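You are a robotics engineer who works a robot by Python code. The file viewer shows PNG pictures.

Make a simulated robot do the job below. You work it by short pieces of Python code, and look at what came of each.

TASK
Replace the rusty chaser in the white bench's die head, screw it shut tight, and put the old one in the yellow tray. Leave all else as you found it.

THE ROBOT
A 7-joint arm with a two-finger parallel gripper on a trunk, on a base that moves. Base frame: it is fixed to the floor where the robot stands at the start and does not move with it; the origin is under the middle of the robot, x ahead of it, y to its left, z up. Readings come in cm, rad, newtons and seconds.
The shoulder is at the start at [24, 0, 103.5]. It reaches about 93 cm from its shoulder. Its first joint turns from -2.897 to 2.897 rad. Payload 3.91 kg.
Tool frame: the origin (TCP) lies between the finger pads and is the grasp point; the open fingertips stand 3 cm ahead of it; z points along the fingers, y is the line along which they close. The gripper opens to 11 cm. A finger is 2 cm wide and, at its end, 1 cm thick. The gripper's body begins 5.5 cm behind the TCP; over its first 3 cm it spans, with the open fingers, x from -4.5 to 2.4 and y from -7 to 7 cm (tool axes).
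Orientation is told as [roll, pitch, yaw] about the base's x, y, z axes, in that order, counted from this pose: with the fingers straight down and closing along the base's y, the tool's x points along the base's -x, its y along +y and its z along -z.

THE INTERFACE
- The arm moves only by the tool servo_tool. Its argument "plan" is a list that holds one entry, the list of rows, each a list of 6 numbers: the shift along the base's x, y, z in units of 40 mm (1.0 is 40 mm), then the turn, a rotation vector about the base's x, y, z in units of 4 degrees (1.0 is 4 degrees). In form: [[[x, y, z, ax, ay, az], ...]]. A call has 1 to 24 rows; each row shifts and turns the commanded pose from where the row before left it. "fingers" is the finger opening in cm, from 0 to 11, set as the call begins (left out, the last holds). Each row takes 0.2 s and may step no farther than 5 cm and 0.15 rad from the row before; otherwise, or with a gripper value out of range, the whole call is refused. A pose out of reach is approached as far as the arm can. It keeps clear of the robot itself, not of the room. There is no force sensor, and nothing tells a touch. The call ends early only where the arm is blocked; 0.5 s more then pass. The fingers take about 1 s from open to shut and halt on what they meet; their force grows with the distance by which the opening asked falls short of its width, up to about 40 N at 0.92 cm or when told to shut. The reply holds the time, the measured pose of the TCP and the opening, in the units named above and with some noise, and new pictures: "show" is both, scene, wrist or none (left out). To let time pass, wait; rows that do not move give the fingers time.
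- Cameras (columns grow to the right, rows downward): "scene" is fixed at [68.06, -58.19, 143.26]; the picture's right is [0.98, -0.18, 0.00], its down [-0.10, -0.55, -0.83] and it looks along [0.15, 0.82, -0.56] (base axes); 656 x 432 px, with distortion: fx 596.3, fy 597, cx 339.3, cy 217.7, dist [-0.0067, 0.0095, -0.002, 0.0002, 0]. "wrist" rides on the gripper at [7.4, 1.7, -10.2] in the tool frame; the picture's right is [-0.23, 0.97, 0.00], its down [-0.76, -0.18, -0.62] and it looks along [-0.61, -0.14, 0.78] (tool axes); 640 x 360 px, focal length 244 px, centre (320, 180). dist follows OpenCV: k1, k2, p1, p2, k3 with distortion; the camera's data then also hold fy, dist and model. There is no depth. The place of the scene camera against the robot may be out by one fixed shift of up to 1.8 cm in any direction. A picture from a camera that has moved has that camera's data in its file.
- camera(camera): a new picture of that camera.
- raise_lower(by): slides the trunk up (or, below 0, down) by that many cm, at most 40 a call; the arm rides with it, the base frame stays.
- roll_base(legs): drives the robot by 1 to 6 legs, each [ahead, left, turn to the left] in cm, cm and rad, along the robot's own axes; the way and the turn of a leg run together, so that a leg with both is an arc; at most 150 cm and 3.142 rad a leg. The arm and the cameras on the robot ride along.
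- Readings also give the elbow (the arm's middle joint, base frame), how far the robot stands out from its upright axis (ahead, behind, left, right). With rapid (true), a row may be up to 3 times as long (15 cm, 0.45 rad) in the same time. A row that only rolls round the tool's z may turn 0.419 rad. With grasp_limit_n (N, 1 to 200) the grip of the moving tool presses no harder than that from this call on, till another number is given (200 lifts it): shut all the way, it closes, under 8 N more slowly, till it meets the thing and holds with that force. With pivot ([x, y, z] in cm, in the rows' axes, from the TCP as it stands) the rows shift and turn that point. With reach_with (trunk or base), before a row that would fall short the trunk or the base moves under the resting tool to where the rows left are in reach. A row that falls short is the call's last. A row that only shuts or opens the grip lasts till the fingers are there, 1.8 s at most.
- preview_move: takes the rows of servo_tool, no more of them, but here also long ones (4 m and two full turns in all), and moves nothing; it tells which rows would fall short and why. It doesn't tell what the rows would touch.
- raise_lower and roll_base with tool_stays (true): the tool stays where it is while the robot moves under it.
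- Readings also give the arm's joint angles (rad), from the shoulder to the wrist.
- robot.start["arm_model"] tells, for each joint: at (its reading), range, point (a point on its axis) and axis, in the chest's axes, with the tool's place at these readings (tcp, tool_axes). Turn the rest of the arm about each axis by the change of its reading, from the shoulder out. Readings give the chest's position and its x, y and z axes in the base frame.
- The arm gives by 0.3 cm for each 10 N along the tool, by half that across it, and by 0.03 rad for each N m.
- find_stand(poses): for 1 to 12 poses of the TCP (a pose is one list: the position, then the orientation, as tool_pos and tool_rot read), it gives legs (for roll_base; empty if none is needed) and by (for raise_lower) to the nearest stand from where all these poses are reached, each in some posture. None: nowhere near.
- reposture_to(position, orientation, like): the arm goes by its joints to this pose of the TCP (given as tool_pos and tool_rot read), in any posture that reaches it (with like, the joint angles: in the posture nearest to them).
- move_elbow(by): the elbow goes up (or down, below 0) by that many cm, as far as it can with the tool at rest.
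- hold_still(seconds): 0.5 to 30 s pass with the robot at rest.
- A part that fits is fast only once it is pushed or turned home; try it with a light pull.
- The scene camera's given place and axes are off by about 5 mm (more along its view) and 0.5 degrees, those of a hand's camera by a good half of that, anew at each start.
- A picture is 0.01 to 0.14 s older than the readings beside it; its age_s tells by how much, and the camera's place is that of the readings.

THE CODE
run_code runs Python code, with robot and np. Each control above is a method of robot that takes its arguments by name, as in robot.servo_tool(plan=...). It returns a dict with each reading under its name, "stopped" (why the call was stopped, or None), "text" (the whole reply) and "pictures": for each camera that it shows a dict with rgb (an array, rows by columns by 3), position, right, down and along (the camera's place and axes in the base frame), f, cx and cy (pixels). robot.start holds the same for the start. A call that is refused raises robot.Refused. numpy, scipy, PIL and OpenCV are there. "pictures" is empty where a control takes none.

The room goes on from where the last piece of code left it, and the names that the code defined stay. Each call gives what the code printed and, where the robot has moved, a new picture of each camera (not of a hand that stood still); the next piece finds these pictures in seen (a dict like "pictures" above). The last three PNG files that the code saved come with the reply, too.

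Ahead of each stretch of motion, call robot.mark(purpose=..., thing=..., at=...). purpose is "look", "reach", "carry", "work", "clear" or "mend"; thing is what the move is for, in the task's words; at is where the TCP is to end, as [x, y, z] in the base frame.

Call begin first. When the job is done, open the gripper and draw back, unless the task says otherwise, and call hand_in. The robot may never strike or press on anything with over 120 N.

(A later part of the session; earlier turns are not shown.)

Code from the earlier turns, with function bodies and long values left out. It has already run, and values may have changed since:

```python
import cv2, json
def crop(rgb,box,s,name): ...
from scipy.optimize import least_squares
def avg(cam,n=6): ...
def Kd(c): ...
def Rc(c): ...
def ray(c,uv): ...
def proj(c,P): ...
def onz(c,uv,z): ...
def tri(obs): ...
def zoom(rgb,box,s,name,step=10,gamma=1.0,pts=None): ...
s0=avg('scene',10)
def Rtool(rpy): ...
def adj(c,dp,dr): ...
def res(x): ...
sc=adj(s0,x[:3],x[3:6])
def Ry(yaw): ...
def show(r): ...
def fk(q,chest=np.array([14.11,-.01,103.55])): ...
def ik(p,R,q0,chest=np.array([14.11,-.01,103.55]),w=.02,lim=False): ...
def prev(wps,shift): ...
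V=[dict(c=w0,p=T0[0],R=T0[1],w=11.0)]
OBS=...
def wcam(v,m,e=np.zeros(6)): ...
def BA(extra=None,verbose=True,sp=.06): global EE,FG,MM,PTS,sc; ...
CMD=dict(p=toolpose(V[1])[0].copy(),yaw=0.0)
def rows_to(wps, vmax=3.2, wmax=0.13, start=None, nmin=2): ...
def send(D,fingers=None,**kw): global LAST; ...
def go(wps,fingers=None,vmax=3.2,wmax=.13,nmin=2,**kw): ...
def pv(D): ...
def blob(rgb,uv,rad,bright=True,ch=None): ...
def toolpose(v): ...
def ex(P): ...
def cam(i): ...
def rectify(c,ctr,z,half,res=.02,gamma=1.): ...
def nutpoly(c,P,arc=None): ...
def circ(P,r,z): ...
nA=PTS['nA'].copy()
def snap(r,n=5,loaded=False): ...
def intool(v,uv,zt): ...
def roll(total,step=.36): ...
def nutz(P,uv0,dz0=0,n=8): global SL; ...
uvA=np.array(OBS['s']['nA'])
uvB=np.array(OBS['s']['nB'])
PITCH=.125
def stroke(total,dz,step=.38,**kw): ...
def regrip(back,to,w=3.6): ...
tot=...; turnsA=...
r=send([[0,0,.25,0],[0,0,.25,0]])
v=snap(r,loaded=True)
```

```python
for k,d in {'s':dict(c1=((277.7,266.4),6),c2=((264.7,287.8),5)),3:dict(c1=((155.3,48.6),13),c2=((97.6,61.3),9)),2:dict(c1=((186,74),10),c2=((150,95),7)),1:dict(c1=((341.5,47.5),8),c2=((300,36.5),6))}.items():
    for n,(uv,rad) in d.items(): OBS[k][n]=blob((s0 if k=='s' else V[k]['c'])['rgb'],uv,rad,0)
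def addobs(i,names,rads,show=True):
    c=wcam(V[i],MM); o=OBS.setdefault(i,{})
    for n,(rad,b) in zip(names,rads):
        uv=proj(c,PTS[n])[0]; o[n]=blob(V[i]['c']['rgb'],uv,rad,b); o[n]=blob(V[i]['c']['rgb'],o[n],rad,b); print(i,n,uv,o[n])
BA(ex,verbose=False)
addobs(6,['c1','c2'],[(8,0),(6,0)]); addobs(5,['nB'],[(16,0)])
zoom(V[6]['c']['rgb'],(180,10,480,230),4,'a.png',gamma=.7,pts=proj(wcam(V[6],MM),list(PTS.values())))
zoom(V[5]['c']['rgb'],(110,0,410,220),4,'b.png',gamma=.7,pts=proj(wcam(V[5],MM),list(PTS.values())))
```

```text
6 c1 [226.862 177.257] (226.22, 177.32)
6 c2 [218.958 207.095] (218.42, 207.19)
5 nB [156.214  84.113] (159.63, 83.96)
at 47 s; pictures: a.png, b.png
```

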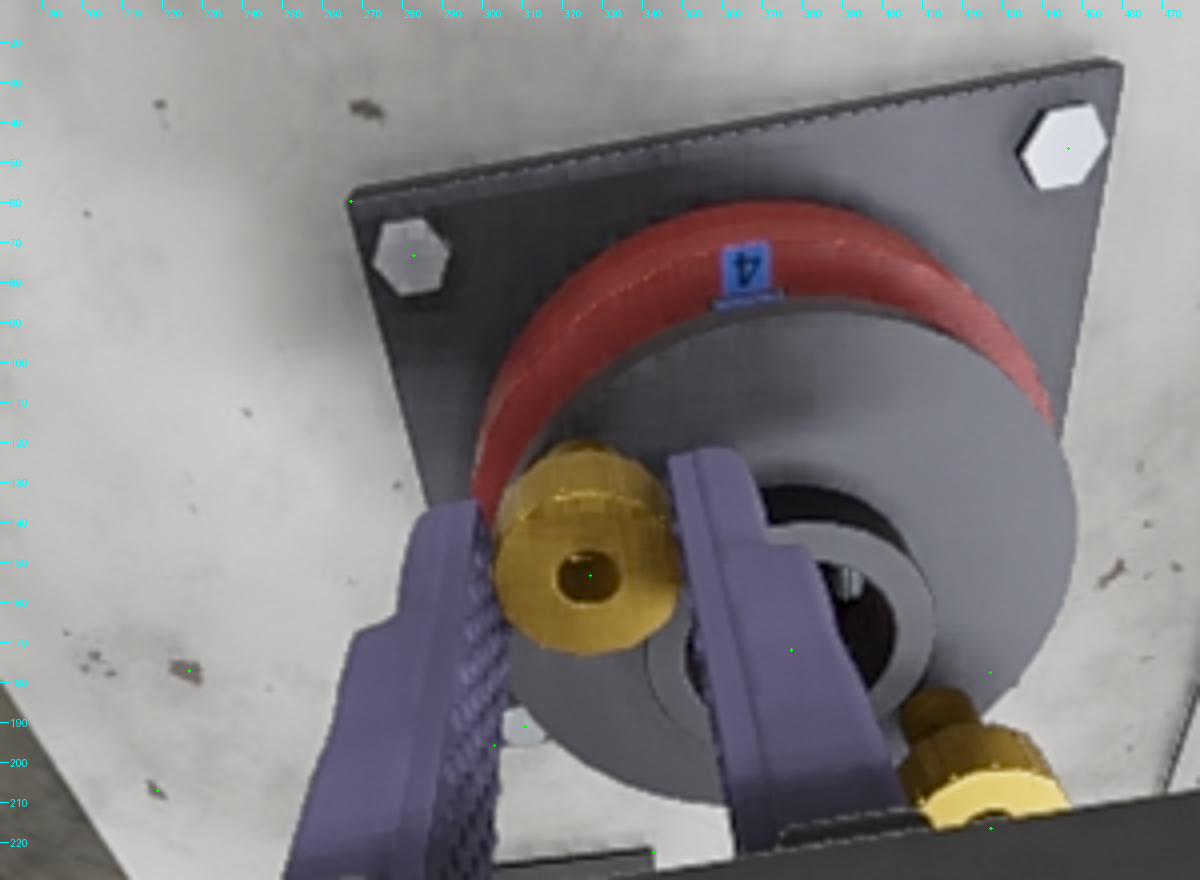

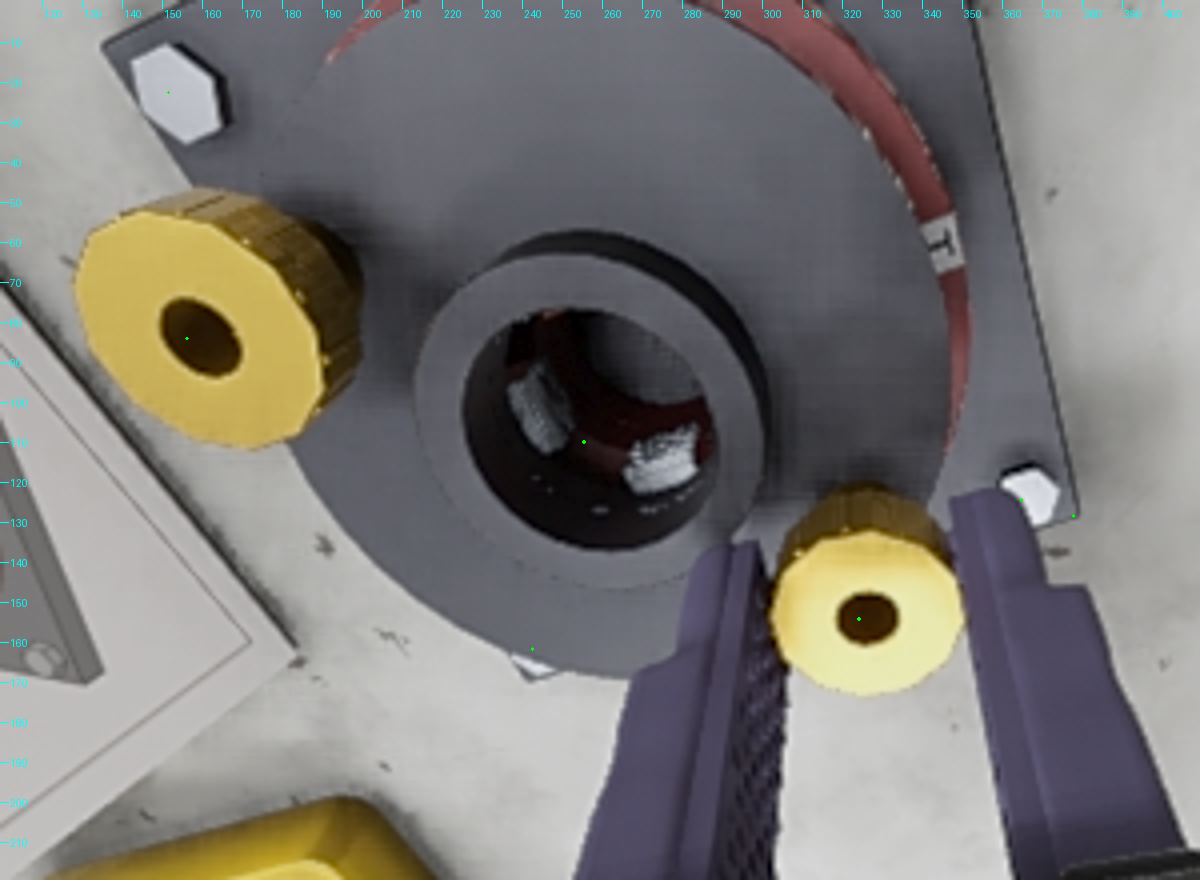

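```python
OBS[5].update(b2=(153.8,22.9),b0=(366.5,123.5),p0=(379.3,128.2),c1=None); del OBS[5]['c1']
OBS[6].update(b0=(282.2,73.5),b3=(445.4,46),p0=(266.5,59.6),b1=(309.7,191))
PTS['nA5']=PTS['nA']+[0,0,.04]; OBS[5]['nA5']=(326.42,154.11); OBS[6]['nA6']=(326.89,153.81); OBS[4]=dict(nA=(326.56,154.1),b0=(327.3,49.8),b1=(231.2,149),p1=(216.8,145.5))
def ex2(P): return ex(P)+list((P['nA5']-P['nA']-[0,0,.04])/.02)+list((P['nA6']-P['nA']-[0,0,.105])/.02)
BA(ex2,sp=.07)
def rimfit(views,ctr,r0,z0,sign=None,arcs=None,span=.25,fixc=False):
    # edge points round a predicted circle in several views, then fit centre, radius, height
    E=[]
    for j,c in enumerate(views):
        g=cv2.GaussianBlur(np.sqrt(c['rgb'].astype(np.float32)),(0,0),.6)
        for t in np.radians(np.arange(*arcs[j],3.)):
            rr=r0+np.linspace(-span,span,41); uv=proj(c,np.c_[ctr[0]+rr*np.cos(t),ctr[1]+rr*np.sin(t),np.full(41,z0)]).astype(np.float32)
            p=cv2.remap(g,uv[None,:,0],uv[None,:,1],cv2.INTER_CUBIC)[0]; d=np.linalg.norm(np.gradient(cv2.GaussianBlur(p[None],(0,0),1.5)[0],axis=0),axis=1); k=d.argmax()
            if 2<k<38: E.append((c['position'],ray(c,uv[k])))
    O=np.array([e[0] for e in E]);Dv=np.array([e[1] for e in E])
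    def f(x):
        P=O+Dv*((x[3]-O[:,2])/Dv[:,2])[:,None]; return np.r_[np.hypot(P[:,0]-x[0],P[:,1]-x[1])-x[2],(x[:2]-ctr[:2])*(10 if fixc else .01)]
    o=least_squares(f,[ctr[0],ctr[1],r0,z0],loss='cauchy',f_scale=.03); return o.x,np.median(np.abs(o.fun)),len(E)
CT=(PTS['nA']+PTS['nB'])/2
print('cover top',rimfit([cam(2),cam(5),cam(6)],CT,5.3,91.8,arcs=[(-100,-60),(30,110),(-20,50)],span=.35))
print('cover top c',rimfit([cam(2),cam(5),cam(6)],CT,5.3,91.8,arcs=[(-100,-60),(30,110),(-20,50)],span=.35,fixc=True))
print('bore top',rimfit([cam(2),cam(5),cam(3)],CT,1.7,93.25,arcs=[(0,360)]*3))
```

```text
s {}
0 {}
1 {'matA': (0.6, 0.2), 'matB': (1.1, 0.0), 'l4': (0.7, 0.1)}
2 {}
3 {}
6 {}
5 {}
4 {}
finger 0 1 -1 [0.377 0.476]
finger 0 -1 -1 [-0.056  1.425]
finger 0 1 1 [-0.233 -0.235]
finger 0 -1 1 [-0.391 -0.344]
finger 2 1 -1 [ 0.193 -0.093]
finger 2 -1 -1 [0.109 0.266]
finger 2 1 1 [0.149 0.006]
finger 3 1 -1 [-0.183 -0.259]
finger 3 -1 -1 [-0.017 -0.414]
finger 3 1 1 [ 0.517 -0.137]
scene [-0.356  0.747 -2.369 -0.003  0.004  0.006] mount [-0.107 -0.335  0.208  0.001  0.    -0.004  0.001] finger [0.12  0.967 2.955] cost 25.788251440902982
e 0 [-0.032 -0.017  0.014  0.     0.    -0.   ]
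e 1 [-0.011  0.028 -0.096  0.     0.     0.001]
e 2 [-0.026 -0.012  0.009 -0.     0.     0.   ]
e 3 [-0.021 -0.021  0.025 -0.     0.    -0.   ]
e 6 [ 0.013 -0.026  0.013  0.    -0.     0.   ]
e 5 [ 0.079  0.002  0.015  0.    -0.    -0.   ]
e 4 [ 0.015  0.03  -0.013  0.     0.    -0.   ]
b0 [77.816 21.631 87.543]
b1 [79.234  9.931 87.553]
b2 [90.955 11.359 87.541]
b3 [89.529 23.056 87.527]
c1 [70.239 10.949 86.129]
c2 [68.088  6.531 86.125]
col [84.372 16.506 93.287]
l1 [ 79.002 -14.51   89.178]
l2 [78.019 -7.123 89.134]
l4 [77.048  0.226 89.13 ]
matA [74.     2.503 86.357]
matB [82.849  3.584 86.35 ]
matC [ 76.749 -20.268  86.366]
nA [80.924 19.204 94.971]
nA5 [80.923 19.206 95.012]
nA6 [80.933 19.205 95.075]
nB [87.846 13.774 94.978]
p0 [76.7   22.508 87.071]
p1 [78.316  8.721 86.938]
cover top (array([84.359, 16.484,  5.301, 91.911]), np.float64(0.014487327546484963), 61)
cover top c (array([84.384, 16.488,  5.268, 91.935]), np.float64(0.015993770608250912), 61)
bore top (array([84.377, 16.482,  1.784, 93.317]), np.float64(0.015739580007468335), 360)
at 47 s; pictures: none, as the robot has not moved
```

```python
nA=PTS['nA'].copy(); nB=PTS['nB'].copy(); CT=(nA+nB)/2
PARK={'A':np.array([76.5,29.5])}
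p=CMD['p'].copy()
W=[((p[0],p[1],100.0),4.85),((p[0]-.5,p[1]+1.2,100.8),4.6),((77.2,27.8,98.5),3.2),((76.5,29.5,95.5),2.7),((76.5,29.5,91.8),2.35)]
D=rows_to(W,vmax=2.2,wmax=.145); print(len(D),pv(D))
robot.mark(purpose='carry',thing='die head nut',at=[76.5,29.5,91.03])
D=np.vstack([D[:-1],D[-1]+[0,0,-.15,0],[0,0,-.35,0],[0,0,-.25,0]])
r=send(D); v=snap(r,loaded=True)
s=avg('scene',6); P=np.array([76.45,29.45,86.13]); 
pts=np.vstack([circ(P,1.35,86.13+3.05),circ(P,.72,86.13)])[::2]
zoom(s['rgb'],(285,140,345,205),14,'a.png',gamma=.7,pts=proj(sc,pts))
print(blob(v['c']['rgb'],(327,154),12,0))
```

```text
21 every row is in reach
t 51.6 cmd [76.5  29.5  91.05] 2.35 meas [76.16, 29.56, 90.99] [0.003, -0.003, 2.354] dyaw 0.004 w 2.62 q [-1.445, 1.672, 1.393, 2.22, 1.381, 1.653, -0.005] chest [30.73, 17.5, 103.72]
["joints allow a turn about the tool's z of: [2.967, -2.793]"]
view 14 tool from cam [76.139 29.639 91.087]
(326.11, 153.59)
at 52 s; pictures: scene, wrist, a.png
```

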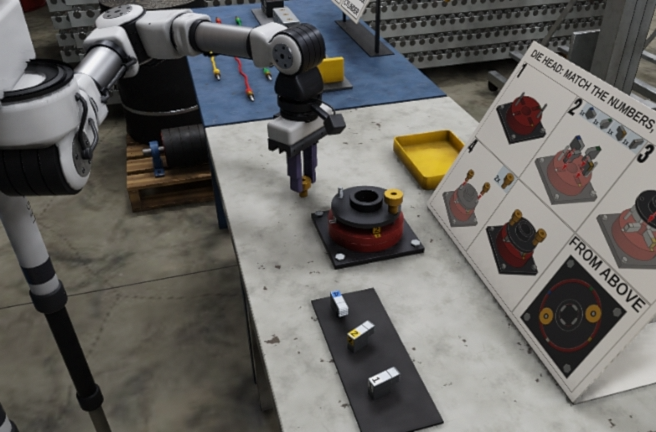

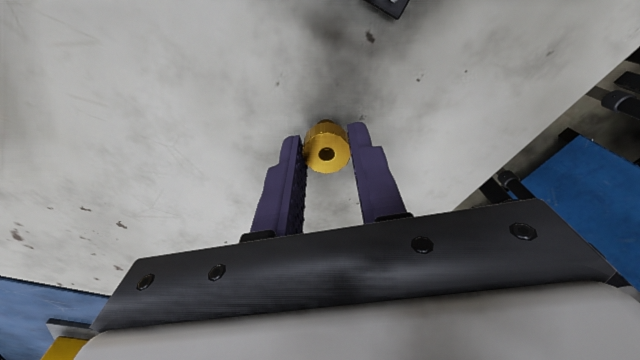

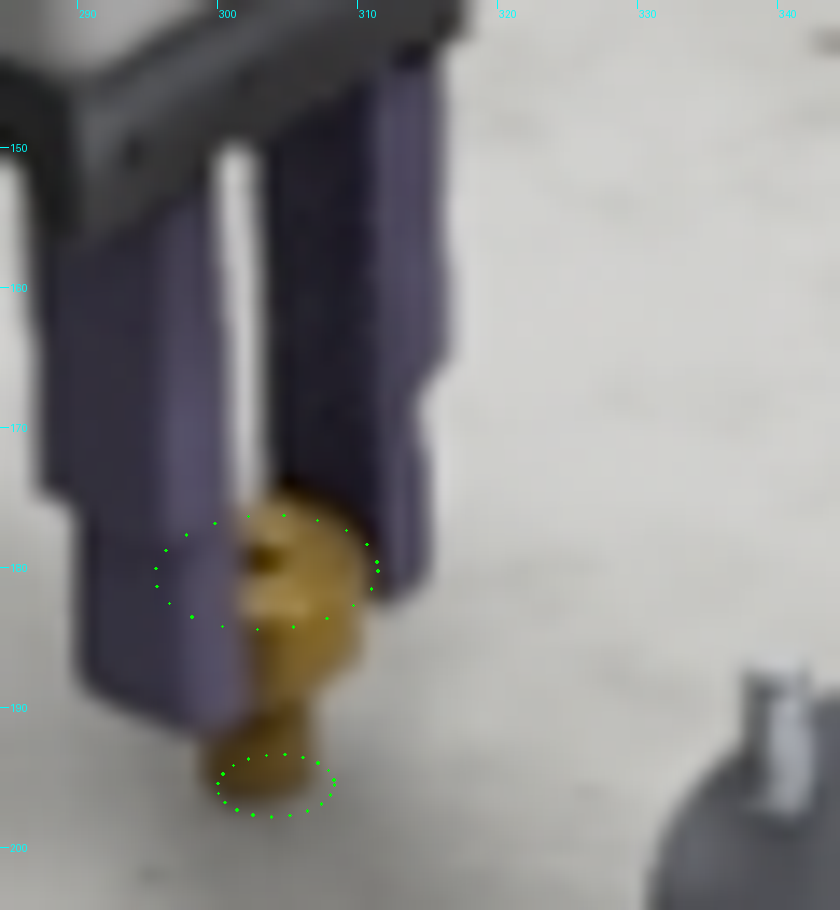

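```python
def dmove(va,vb,z,mask=None):
    # hand motion between two wrist views, from texture on a level plane at height z
    a=cv2.cvtColor(va['c']['rgb'],cv2.COLOR_RGB2GRAY); b=cv2.cvtColor(vb['c']['rgb'],cv2.COLOR_RGB2GRAY)
    m=np.zeros_like(a); m[4:195,10:630]=255; m[110:,240:420]=0
    if mask is not None: m=m*mask
    p=cv2.goodFeaturesToTrack(a,150,.01,8,mask=m); q,ok,_=cv2.calcOpticalFlowPyrLK(a,b,p,None,winSize=(17,17),maxLevel=2)
    p=p[ok[:,0]>0,0];q=q[ok[:,0]>0,0]; c=wcam(va,MM); P=np.array([onz(c,u,z) for u in p])
    k=(P[:,0]>67-(P[:,1])*.11+1.5)&(P[:,1]<58)&(P[:,0]<97); P=P[k];q=q[k]
    o=least_squares(lambda x:np.r_[(proj(wcam(va,MM,x),P)-q).ravel(),x[3:]/.01],np.zeros(6),loss='cauchy',f_scale=.2)
    return o.x,len(P),np.median(np.abs(o.fun))
va=V[-1]
r=send([[0,0,-.18,0]]); v=snap(r,loaded=True)
print(dmove(va,v,86.13)); print(blob(v['c']['rgb'],(327,154),12,0))
```

```text
t 52.2 cmd [76.5  29.5  90.87] 2.35 meas [76.25, 29.62, 91.02] [0.003, -0.003, 2.356] dyaw 0.006 w 2.62 q [-1.445, 1.672, 1.395, 2.22, 1.382, 1.651, -0.007] chest [30.71, 17.5, 103.73]
["joints allow a turn about the tool's z of: [2.967, -2.967]"]
view 15 tool from cam [76.137 29.573 90.99 ]
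(array([-0.01 ,  0.009, -0.049,  0.   , -0.002,  0.001]), 13, np.float64(0.059952270483108805))
(326.12, 153.59)
at 52 s; pictures: scene, wrist
```

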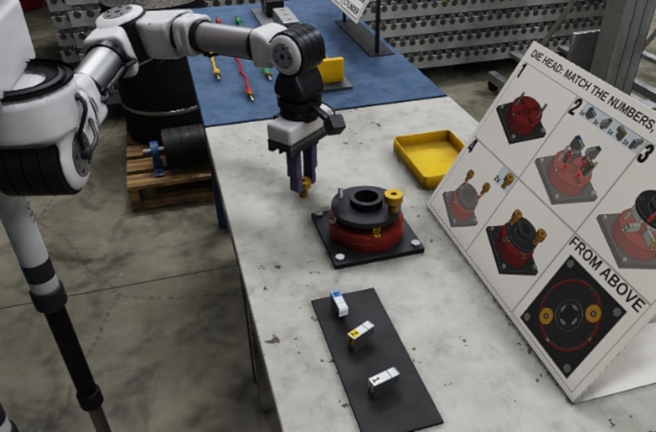

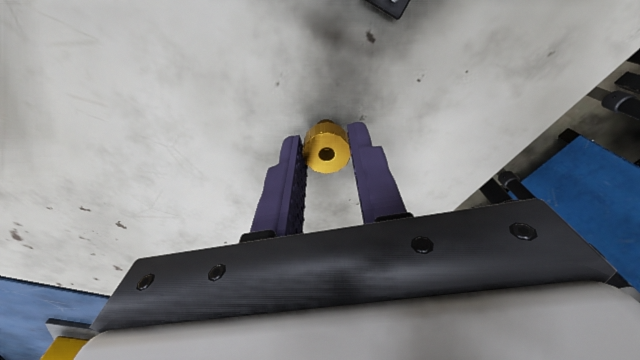

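```python
robot.mark(purpose='clear',thing='die head nut',at=[76.5,29.5,95.5])
r=send([[0,0,0,0]],fingers=4.2); v=snap(r); iA=len(V)-1
uv=blob(v['c']['rgb'],(327,154),12,0); print(uv, onz(wcam(v,MM),uv,89.18))
PARK['A']=onz(wcam(v,MM),uv,89.18)
if abs(uv[0]-327)<8 and abs(uv[1]-154)<8:
    W=[((76.45,29.5,94.2),2.1),((77.5,28,97.5),1.7),((81,23,100.3),1.0),((86.8,15.2,100.6),-.05),((nB[0]+.05,nB[1]+.05,99.6),-.41)]
    D=rows_to(W,vmax=2.4,wmax=.145); print(len(D),pv(D))
    robot.mark(purpose='reach',thing='second die head nut',at=[nB[0],nB[1],99.6])
    r=send(D); v=snap(r); c=wcam(v,MM)
    zoom(v['c']['rgb'],(180,0,480,230),4,'a.png',gamma=.7,pts=proj(c,list(PTS.values())))
    print(nutpoly(c,nB))
```

```text
t 53.0 cmd [76.5  29.5  90.87] 2.35 meas [76.3, 29.49, 90.85] [-0.002, -0.004, 2.347] dyaw -0.003 w 4.22 q [-1.445, 1.67, 1.396, 2.222, 1.386, 1.651, 0.002] chest [30.71, 17.5, 103.72]
["joints allow a turn about the tool's z of: [2.967, -2.967]"]
view 16 tool from cam [76.177 29.613 90.939]
(326.33, 154.4) [76.325 29.502 89.18 ]
22 every row is in reach
t 57.9 cmd [87.896 13.824 99.6  ] -0.41 meas [87.84, 13.86, 99.58] [0.002, 0.005, -0.41] dyaw -0.000 w 4.22 q [-0.855, 1.784, 1.306, 1.81, 1.295, 1.775, 2.543] chest [30.74, 17.53, 103.58]
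["joints allow a turn about the tool's z of: [0.349, -5.585]"]
view 17 tool from cam [87.809 13.958 99.636]
{'r': np.float64(1.311), 'off': array([-0.021, -0.065]), 'amp': np.float64(0.012), 'vertex_deg': np.float64(23.7)}
at 58 s; pictures: scene, wrist, a.png
```

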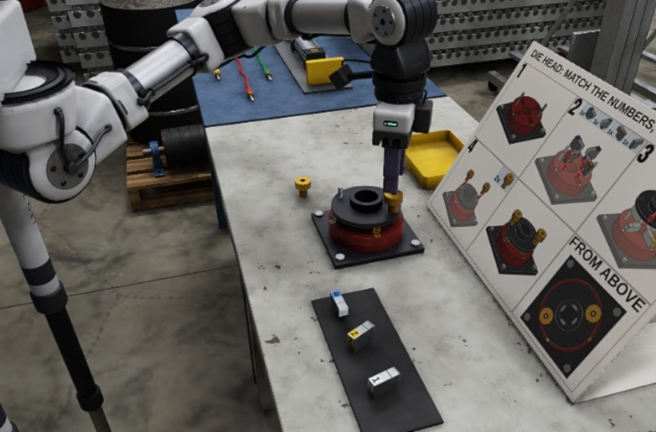

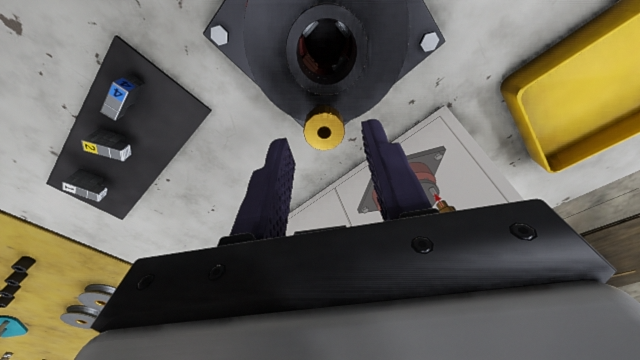

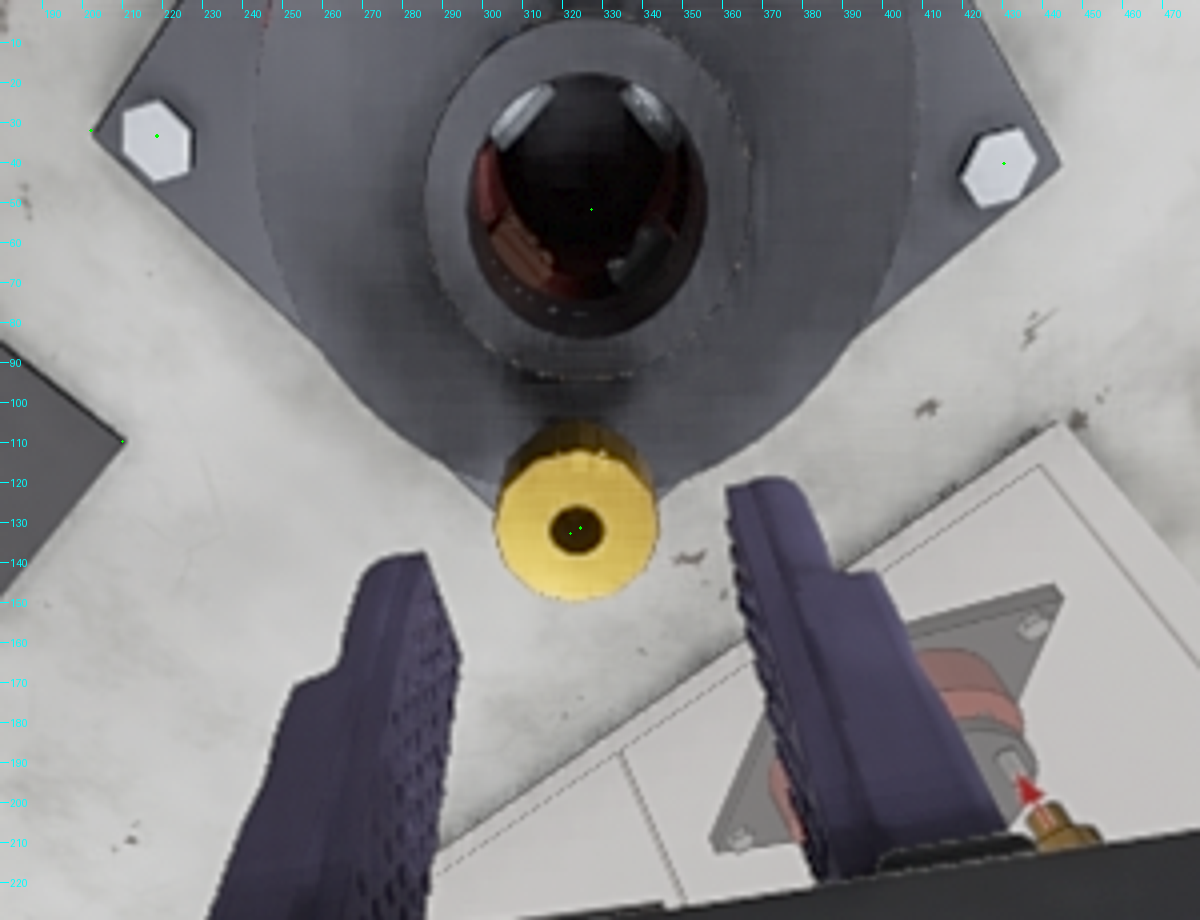

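```python
i=17; g=V[i]['c']['rgb']
OBS[i]=dict(nB=blob(g,(323.9,132.2),11,0),b1=(218.8,34.6),b3=(429.2,41.2),p1=(202.6,33.3),matB=(211.3,110),col=(326.3,52.3))
BA(ex2,verbose=False,sp=.07); p,R=toolpose(V[i]); print(EE[i],PTS['nB'],PTS['nA'],'hand',p+EE[i][:3],'off',PTS['nB']-p-EE[i][:3])
a=onz(sc,(426,205),86.13);b=onz(sc,(573,402),86.13);e=(b-a)/np.linalg.norm(b-a);d=ray(sc,(533,41)); t=((a-sc['position'])@e)/(d@e); top=sc['position']+t*d
print(a,b,top); n=np.cross(e,top-a);n/=np.linalg.norm(n); n*=np.sign(-n[0]); CARD=(a,n)
for P in ((98.5,14,104),(98.5,14,108),(95.5,14,102),(96,5,98),(99,5,101)): print(P,'clear',(np.array(P)-a)@n)
```

```text
[-0.021  0.057  0.059 -0.     0.    -0.   ] [87.847 13.758 94.977] [80.927 19.199 94.969] hand [87.817 13.905 99.674] off [ 0.03  -0.147 -4.697]
[96.244 22.865 86.13 ] [100.767 -19.075  86.13 ] [111.086  24.466 112.455]
(98.5, 14, 104) clear 7.690748836950184
(98.5, 14, 108) clear 9.663828507609269
(95.5, 14, 102) clear 9.298796100168312
(96, 5, 98) clear 7.732646877025388
(99, 5, 101) clear 6.617869531472032
at 58 s; pictures: none, as the robot has not moved
```

```python
nB=PTS['nB'].copy(); nA=PTS['nA'].copy()
robot.mark(purpose='reach',thing='second die head nut',at=[87.92,13.70,96.72])
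r=go([((87.92,13.70,96.72),-.41)],fingers=3.7,vmax=1.6); v=snap(r)
def nutoff(v,ztop):
    uv=blob(v['c']['rgb'],(326.6,153.8),13,0); uv=blob(v['c']['rgb'],uv,12,0)
    p,R=toolpose(v); P=onz(wcam(v,MM),uv,p[2]-1.79); print('hole',uv,'off',(P-p)[:2]); return (P-p)[:2]
off=nutoff(v,94.97)
if np.linalg.norm(off)<.3:
    robot.mark(purpose='work',thing='second die head nut',at=[87.92,13.70,97.4])
    if np.linalg.norm(off)>.08: D0=[[*off*.8,0,0],[0,0,0,0],[0,0,0,0]]
    else: D0=[[0,0,0,0]]
    tot=5.0-CMD['yaw']; r=send(np.vstack([D0,[0,0,.2,.1],roll(tot-.1,.36)]),fingers=0); turnsB=tot/2/np.pi; v=snap(r,loaded=True)
    rise=nutz(nB,uvB,.1); print(turnsB,turnsB*PITCH); nutoff(v,0)
    zoom(SL['rgb'],(340,150,440,235),9,'a.png',gamma=.7)
```

```text
t 59.1 cmd [87.92 13.7  96.72] -0.41 meas [87.83, 13.84, 96.79] [0.002, 0.007, -0.41] dyaw 0.000 w 3.75 q [-0.859, 1.749, 1.347, 1.834, 1.337, 1.74, 2.536] chest [30.74, 17.53, 103.58]
["joints allow a turn about the tool's z of: [0.349, -5.585]"]
view 18 tool from cam [88.013 13.911 96.762]
hole (323.88, 152.0) off [-0.193 -0.034]
t 63.5 cmd [87.766 13.672 96.92 ] 5.0 meas [87.82, 13.77, 96.93] [0.004, 0.002, -1.279] dyaw 0.004 w 2.64 q [-0.895, 1.937, 1.48, 1.845, 1.199, 1.555, -2.827] chest [30.76, 17.54, 103.57]
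["joints allow a turn about the tool's z of: [5.934, -0.175]"]
view 19 tool from cam [87.851 13.816 96.953]
hole (393.3, 192.79) rise 0.078 side px -0.04
0.8610282421271538 0.10762853026589422
hole (327.08, 153.82) off [0.046 0.008]
at 64 s; pictures: scene, wrist, a.png
```

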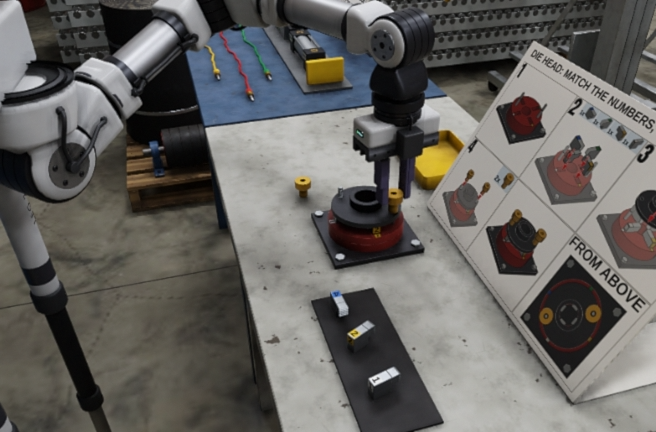

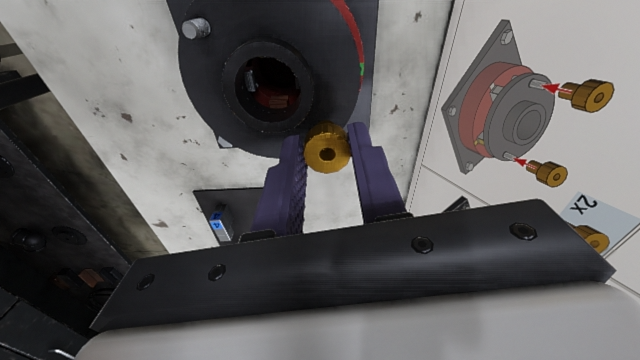

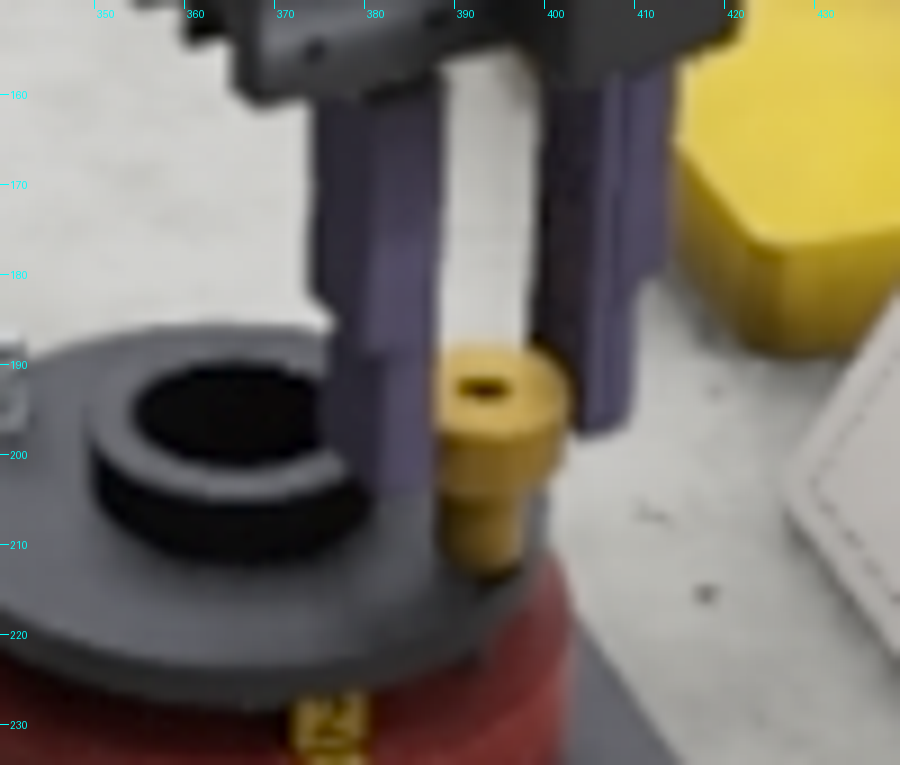

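```python
for k in range(4):
    r=regrip(-5.76,(87.80,13.68,96.72+turnsB*PITCH))
    if r['stopped']: break
    tot=5.0-CMD['yaw']; r=stroke(tot,.3); turnsB+=tot/2/np.pi; v=snap(r,loaded=True)
    rise=nutz(nB,uvB,turnsB*PITCH+.05); print('turns',turnsB,'expected if threaded',turnsB*PITCH,'if free',CMD['p'][2]-96.72); nutoff(v,0)
    if abs(rise-turnsB*PITCH)>.06 or r['stopped']: break
zoom(SL['rgb'],(340,150,440,235),9,'a.png',gamma=.7)
```

```text
t 68.0 cmd [87.8   13.68  96.828] -0.76 meas [87.68, 13.71, 96.85] [0.004, 0.004, -0.765] dyaw -0.005 w 3.61 q [-0.853, 1.707, 1.319, 1.848, 1.37, 1.775, 2.873] chest [30.72, 17.52, 103.73]
["joints allow a turn about the tool's z of: [0.0, -5.934]"]
t 72.4 cmd [87.8   13.68  97.128] 5.0 meas [87.76, 13.78, 97.0] [0.006, 0.002, -1.277] dyaw 0.006 w 2.6 q [-0.895, 1.937, 1.473, 1.843, 1.197, 1.562, -2.827] chest [30.83, 17.4, 103.27]
["joints allow a turn about the tool's z of: [5.934, -0.175]"]
view 20 tool from cam [87.845 13.816 97.003]
hole (393.34, 192.09) rise 0.197 side px -0.03
turns 1.7777607143364706 expected if threaded 0.22222008929205883 if free 0.40762853026589596
hole (327.14, 154.61) off [ 0.055 -0.043]
t 76.7 cmd [87.8   13.68  96.942] -0.76 meas [87.63, 13.85, 96.91] [0.001, 0.001, -0.763] dyaw -0.003 w 3.62 q [-0.853, 1.705, 1.311, 1.848, 1.367, 1.78, 2.873] chest [30.76, 17.47, 103.54]
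["joints allow a turn about the tool's z of: [0.175, -5.934]"]
t 81.3 cmd [87.8   13.68  97.242] 5.0 meas [87.68, 13.93, 97.07] [0.003, 0.004, -1.279] dyaw 0.004 w 2.64 q [-0.895, 1.936, 1.475, 1.843, 1.197, 1.564, -2.827] chest [30.68, 17.55, 103.48]
["joints allow a turn about the tool's z of: [5.934, -0.175]"]
view 21 tool from cam [87.88  13.869 97.135]
hole (393.36, 191.37) rise 0.319 side px -0.06
turns 2.6944931865457877 expected if threaded 0.33681164831822347 if free 0.5222200892920625
hole (327.36, 156.12) off [ 0.07  -0.141]
t 85.6 cmd [87.8   13.68  97.057] -0.76 meas [87.73, 13.71, 96.99] [-0.001, -0.002, -0.764] dyaw -0.004 w 3.63 q [-0.85, 1.698, 1.304, 1.847, 1.372, 1.787, 2.869] chest [30.63, 17.53, 103.53]
["joints allow a turn about the tool's z of: [0.175, -5.934]"]
t 90.0 cmd [87.8   13.68  97.357] 5.0 meas [87.85, 13.78, 97.13] [0.005, 0.001, -1.284] dyaw -0.001 w 2.64 q [-0.895, 1.937, 1.473, 1.843, 1.197, 1.56, -2.822] chest [30.67, 17.52, 103.51]
["joints allow a turn about the tool's z of: [5.934, -0.175]"]
view 22 tool from cam [87.802 13.77  97.029]
hole (393.34, 190.76) rise 0.423 side px -0.11
turns 3.611225658755105 expected if threaded 0.4514032073443881 if free 0.6368116483182149
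hole (327.04, 154.72) off [ 0.049 -0.051]
t 94.5 cmd [87.8   13.68  97.171] -0.76 meas [87.56, 13.74, 97.2] [0.001, 0.0, -0.759] dyaw 0.001 w 3.62 q [-0.862, 1.754, 1.34, 1.847, 1.328, 1.738, 2.876] chest [30.63, 17.53, 103.5]
["joints allow a turn about the tool's z of: [0.175, -5.934]"]
t 99.1 cmd [87.8   13.68  97.471] 5.0 meas [87.73, 13.84, 97.51] [0.005, 0.003, -1.271] dyaw 0.012 w 2.65 q [-0.894, 1.936, 1.463, 1.841, 1.199, 1.573, -2.838] chest [30.65, 17.54, 103.51]
["joints allow a turn about the tool's z of: [5.934, -0.175]"]
view 23 tool from cam [87.757 13.75  97.596]
hole (393.26, 189.01) rise 0.720 side px -0.29
turns 4.5279581309644215 expected if threaded 0.5659947663705527 if free 0.7514032073443815
hole (327.1, 154.76) off [ 0.054 -0.049]
at 99 s; pictures: scene, wrist, a.png
```

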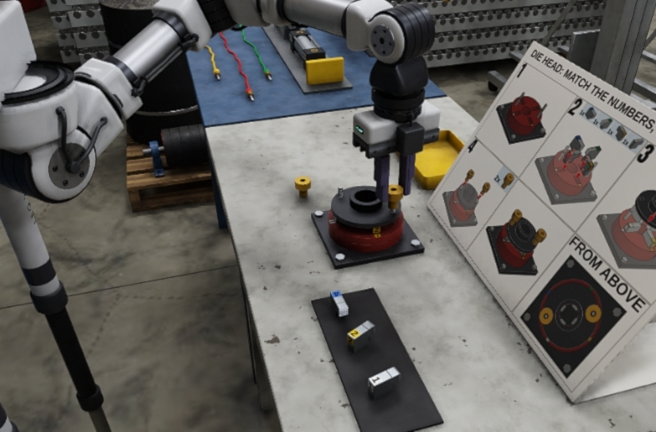

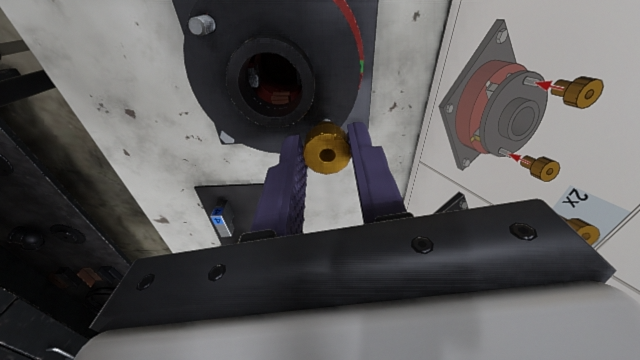

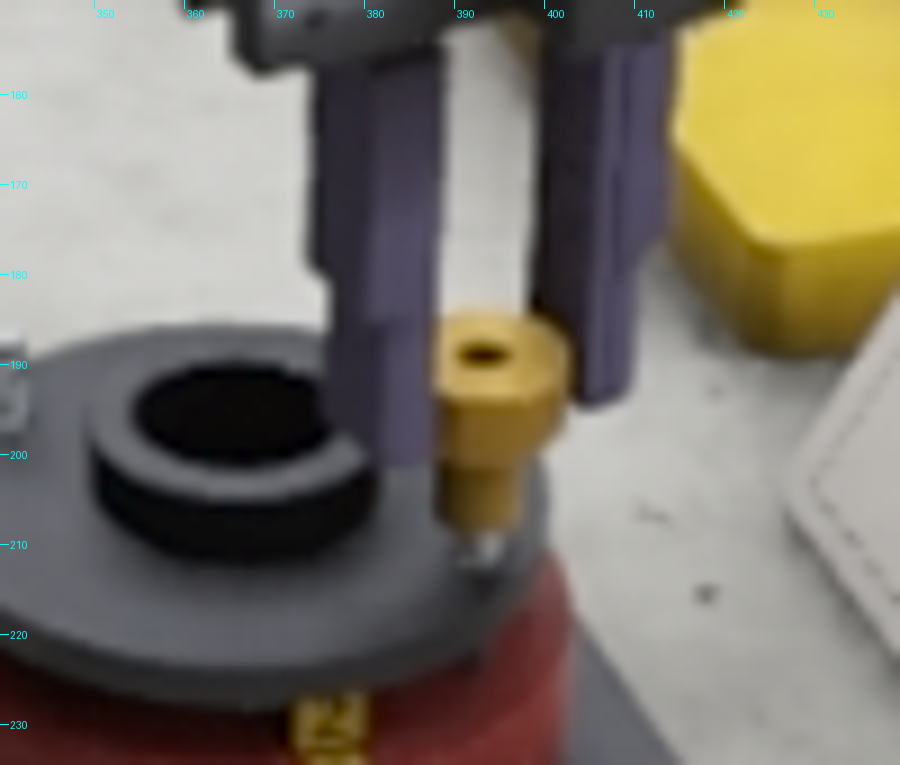

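```python
p=CMD['p'].copy()
robot.mark(purpose='carry',thing='second die head nut',at=[88.6,3.3,90.92])
D1=np.array([[0,0,.3,0],[0,0,.7,-.03]])
st_=(p+D1[:,:3].sum(0),CMD['yaw']-.03)
W=[((p[0],p[1],99.8),4.85),((87.9,12.3,100.4),4.65),((88.4,5.5,98.5),4.1),((88.6,3.3,95.5),3.75),((88.6,3.3,91.7),3.45)]
D=rows_to(W,vmax=2.2,wmax=.145,start=st_); D=np.vstack([D1,D[:-1],D[-1]+[0,0,-.15,0],[0,0,-.35,0],[0,0,-.27,0]]); print(len(D),pv(D))
r=send(D); v=snap(r,loaded=True)
s=avg('scene',6); P=toolpose(v)[0]
pts=np.vstack([circ(P,1.35,86.13+3.05),circ(P,.72,86.13)])[::2]
u=proj(sc,[P[0],P[1],88])[0].astype(int)
zoom(s['rgb'],(u[0]-30,u[1]-40,u[0]+30,u[1]+25),14,'a.png',gamma=.7,pts=proj(sc,pts)); nutoff(v,0)
```

```text
17 every row is in reach
t 102.8 cmd [88.6   3.3  90.93] 3.45 meas [88.23, 3.26, 91.13] [0.002, 0.001, -2.832] dyaw 0.001 w 2.65 q [-0.623, 1.731, 1.492, 1.803, 1.395, 1.607, -1.499] chest [30.85, 17.61, 103.49]
["joints allow a turn about the tool's z of: [4.363, -1.571]"]
view 24 tool from cam [88.125  3.333 91.11 ]
hole (326.97, 155.25) off [-0.089 -0.045]
at 103 s; pictures: scene, wrist, a.png
```

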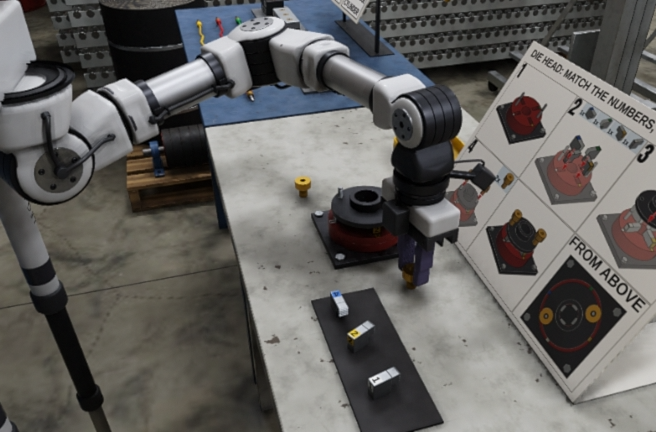

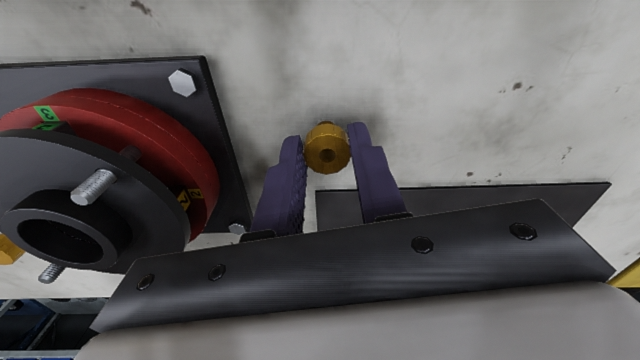

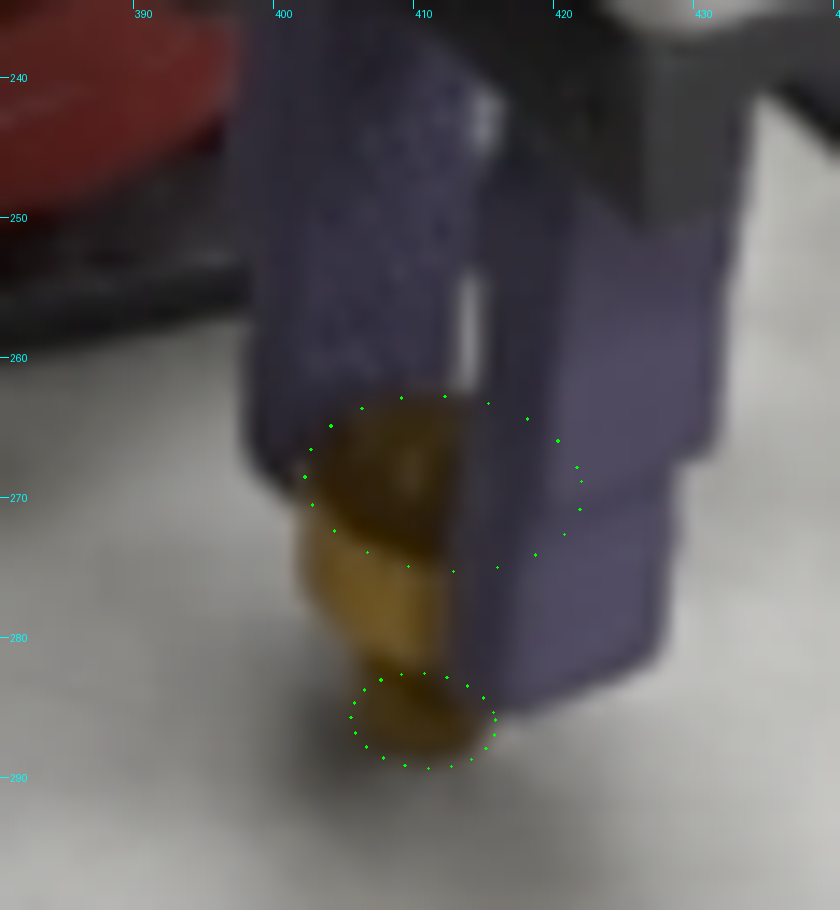

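```python
robot.mark(purpose='clear',thing='second die head nut',at=[88.4,3.3,95])
r=send([[-.15,0,.05,0],[0,0,0,0],[0,0,0,0]],fingers=4.4); v=snap(r); iB=len(V)-1
zoom(v['c']['rgb'],(270,100,390,200),7,'b.png',gamma=.6)
uv=blob(v['c']['rgb'],(327,155),12,0); print(uv)
PARK['B']=onz(wcam(v,MM),uv,89.18); print(PARK)
CT=(nA+nB)/2; d=nA-nB; YC=np.arctan2(d[1],d[0]); print(CT,YC)
if abs(uv[0]-327)<8 and abs(uv[1]-154)<8:
    W=[((88.4,3.3,94),3.35),((87.8,5.5,97.6),3.1),((85.2,14,99),2.65),((CT[0]+.05,CT[1],98.2),YC)]
    D=rows_to(W,vmax=2.6,wmax=.145); print(len(D),pv(D))
    robot.mark(purpose='reach',thing='die head cover',at=[CT[0],CT[1],98.2])
    r=send(D,fingers=6.2); v=snap(r); c=wcam(v,MM)
    zoom(v['c']['rgb'],(180,0,480,230),4,'a.png',gamma=.6,pts=proj(c,list(PTS.values())))
```

```text
t 103.5 cmd [88.45  3.3  90.98] 3.45 meas [88.11, 3.32, 91.08] [0.002, 0.001, -2.832] dyaw 0.001 w 4.46 q [-0.625, 1.733, 1.491, 1.806, 1.393, 1.607, -1.501] chest [30.84, 17.61, 103.49]
["joints allow a turn about the tool's z of: [4.363, -1.571]"]
view 25 tool from cam [88.037  3.213 91.12 ]
(327.04, 152.06)
{'A': array([76.325, 29.502, 89.18 ]), 'B': array([88.25 ,  3.208, 89.18 ])}
[84.387 16.478 94.973] 2.47529498080065
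10 every row is in reach
t 106.0 cmd [84.437 16.478 98.2  ] 2.475 meas [84.36, 16.43, 98.43] [-0.002, 0.005, 2.48] dyaw 0.005 w 6.24 q [-0.99, 1.796, 1.311, 1.951, 1.264, 1.719, -0.351] chest [30.82, 17.45, 103.49]
["joints allow a turn about the tool's z of: [3.316, -2.793]"]
view 26 tool from cam [84.317 16.477 98.359]
at 106 s; pictures: scene, wrist, b.png, a.png
```

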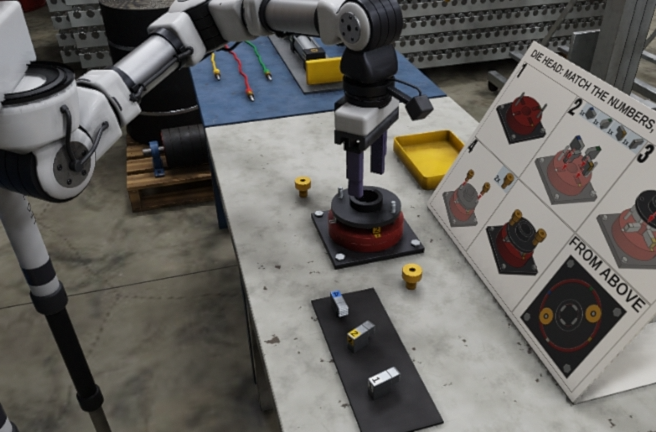

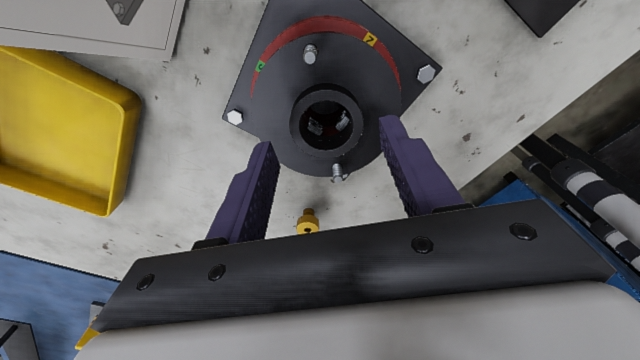

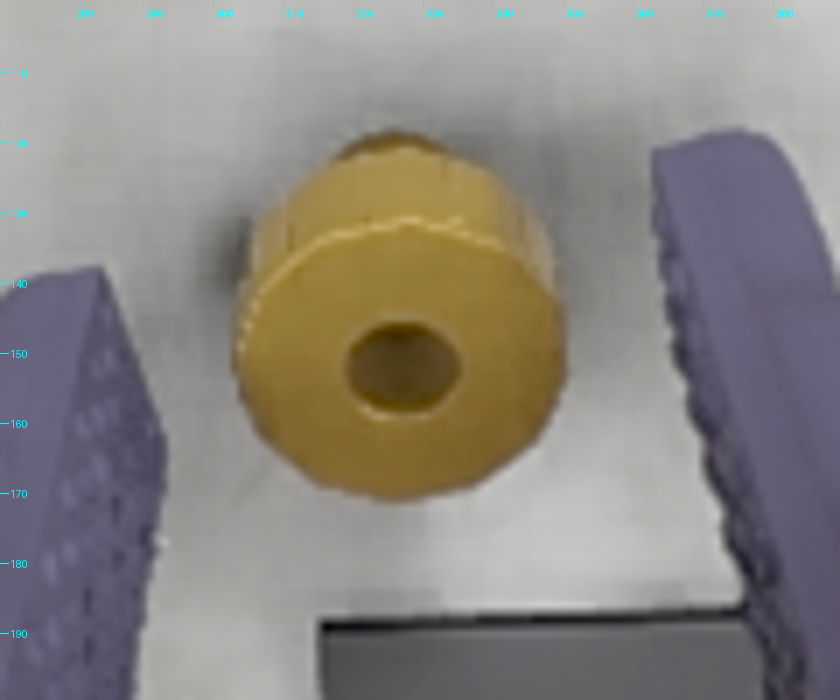

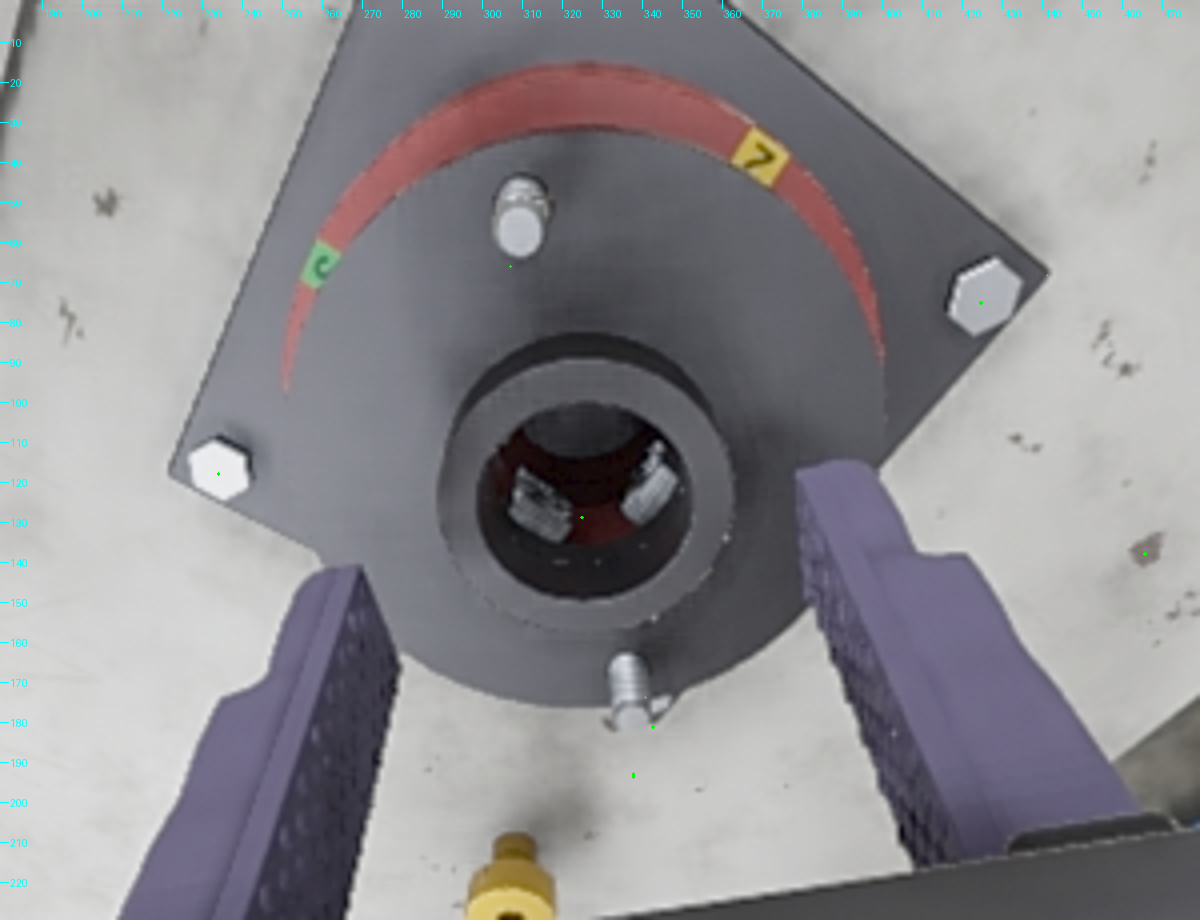

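```python
i=26; g=V[i]['c']['rgb']
OBS[i]=dict(b1=(425.8,73.7),b3=(234.2,116.6),p1=(441.7,67),c1=blob(g,(466.3,136.6),8,0),sB=(309.2,57.6),sA=(337.5,178.7))
zoom(V[24]['c']['rgb'],(0,60,260,300),4,'a.png',gamma=.6,pts=proj(wcam(V[24],MM),list(PTS.values())))
zoom(g,(285,30,365,190),6.5,'b.png',gamma=.8)
zoom(V[23]['c']['rgb'],(170,0,390,180),5,'c.png',gamma=.6,pts=proj(wcam(V[23],MM),list(PTS.values())))
```

```text
at 106 s; pictures: a.png, b.png, c.png
```

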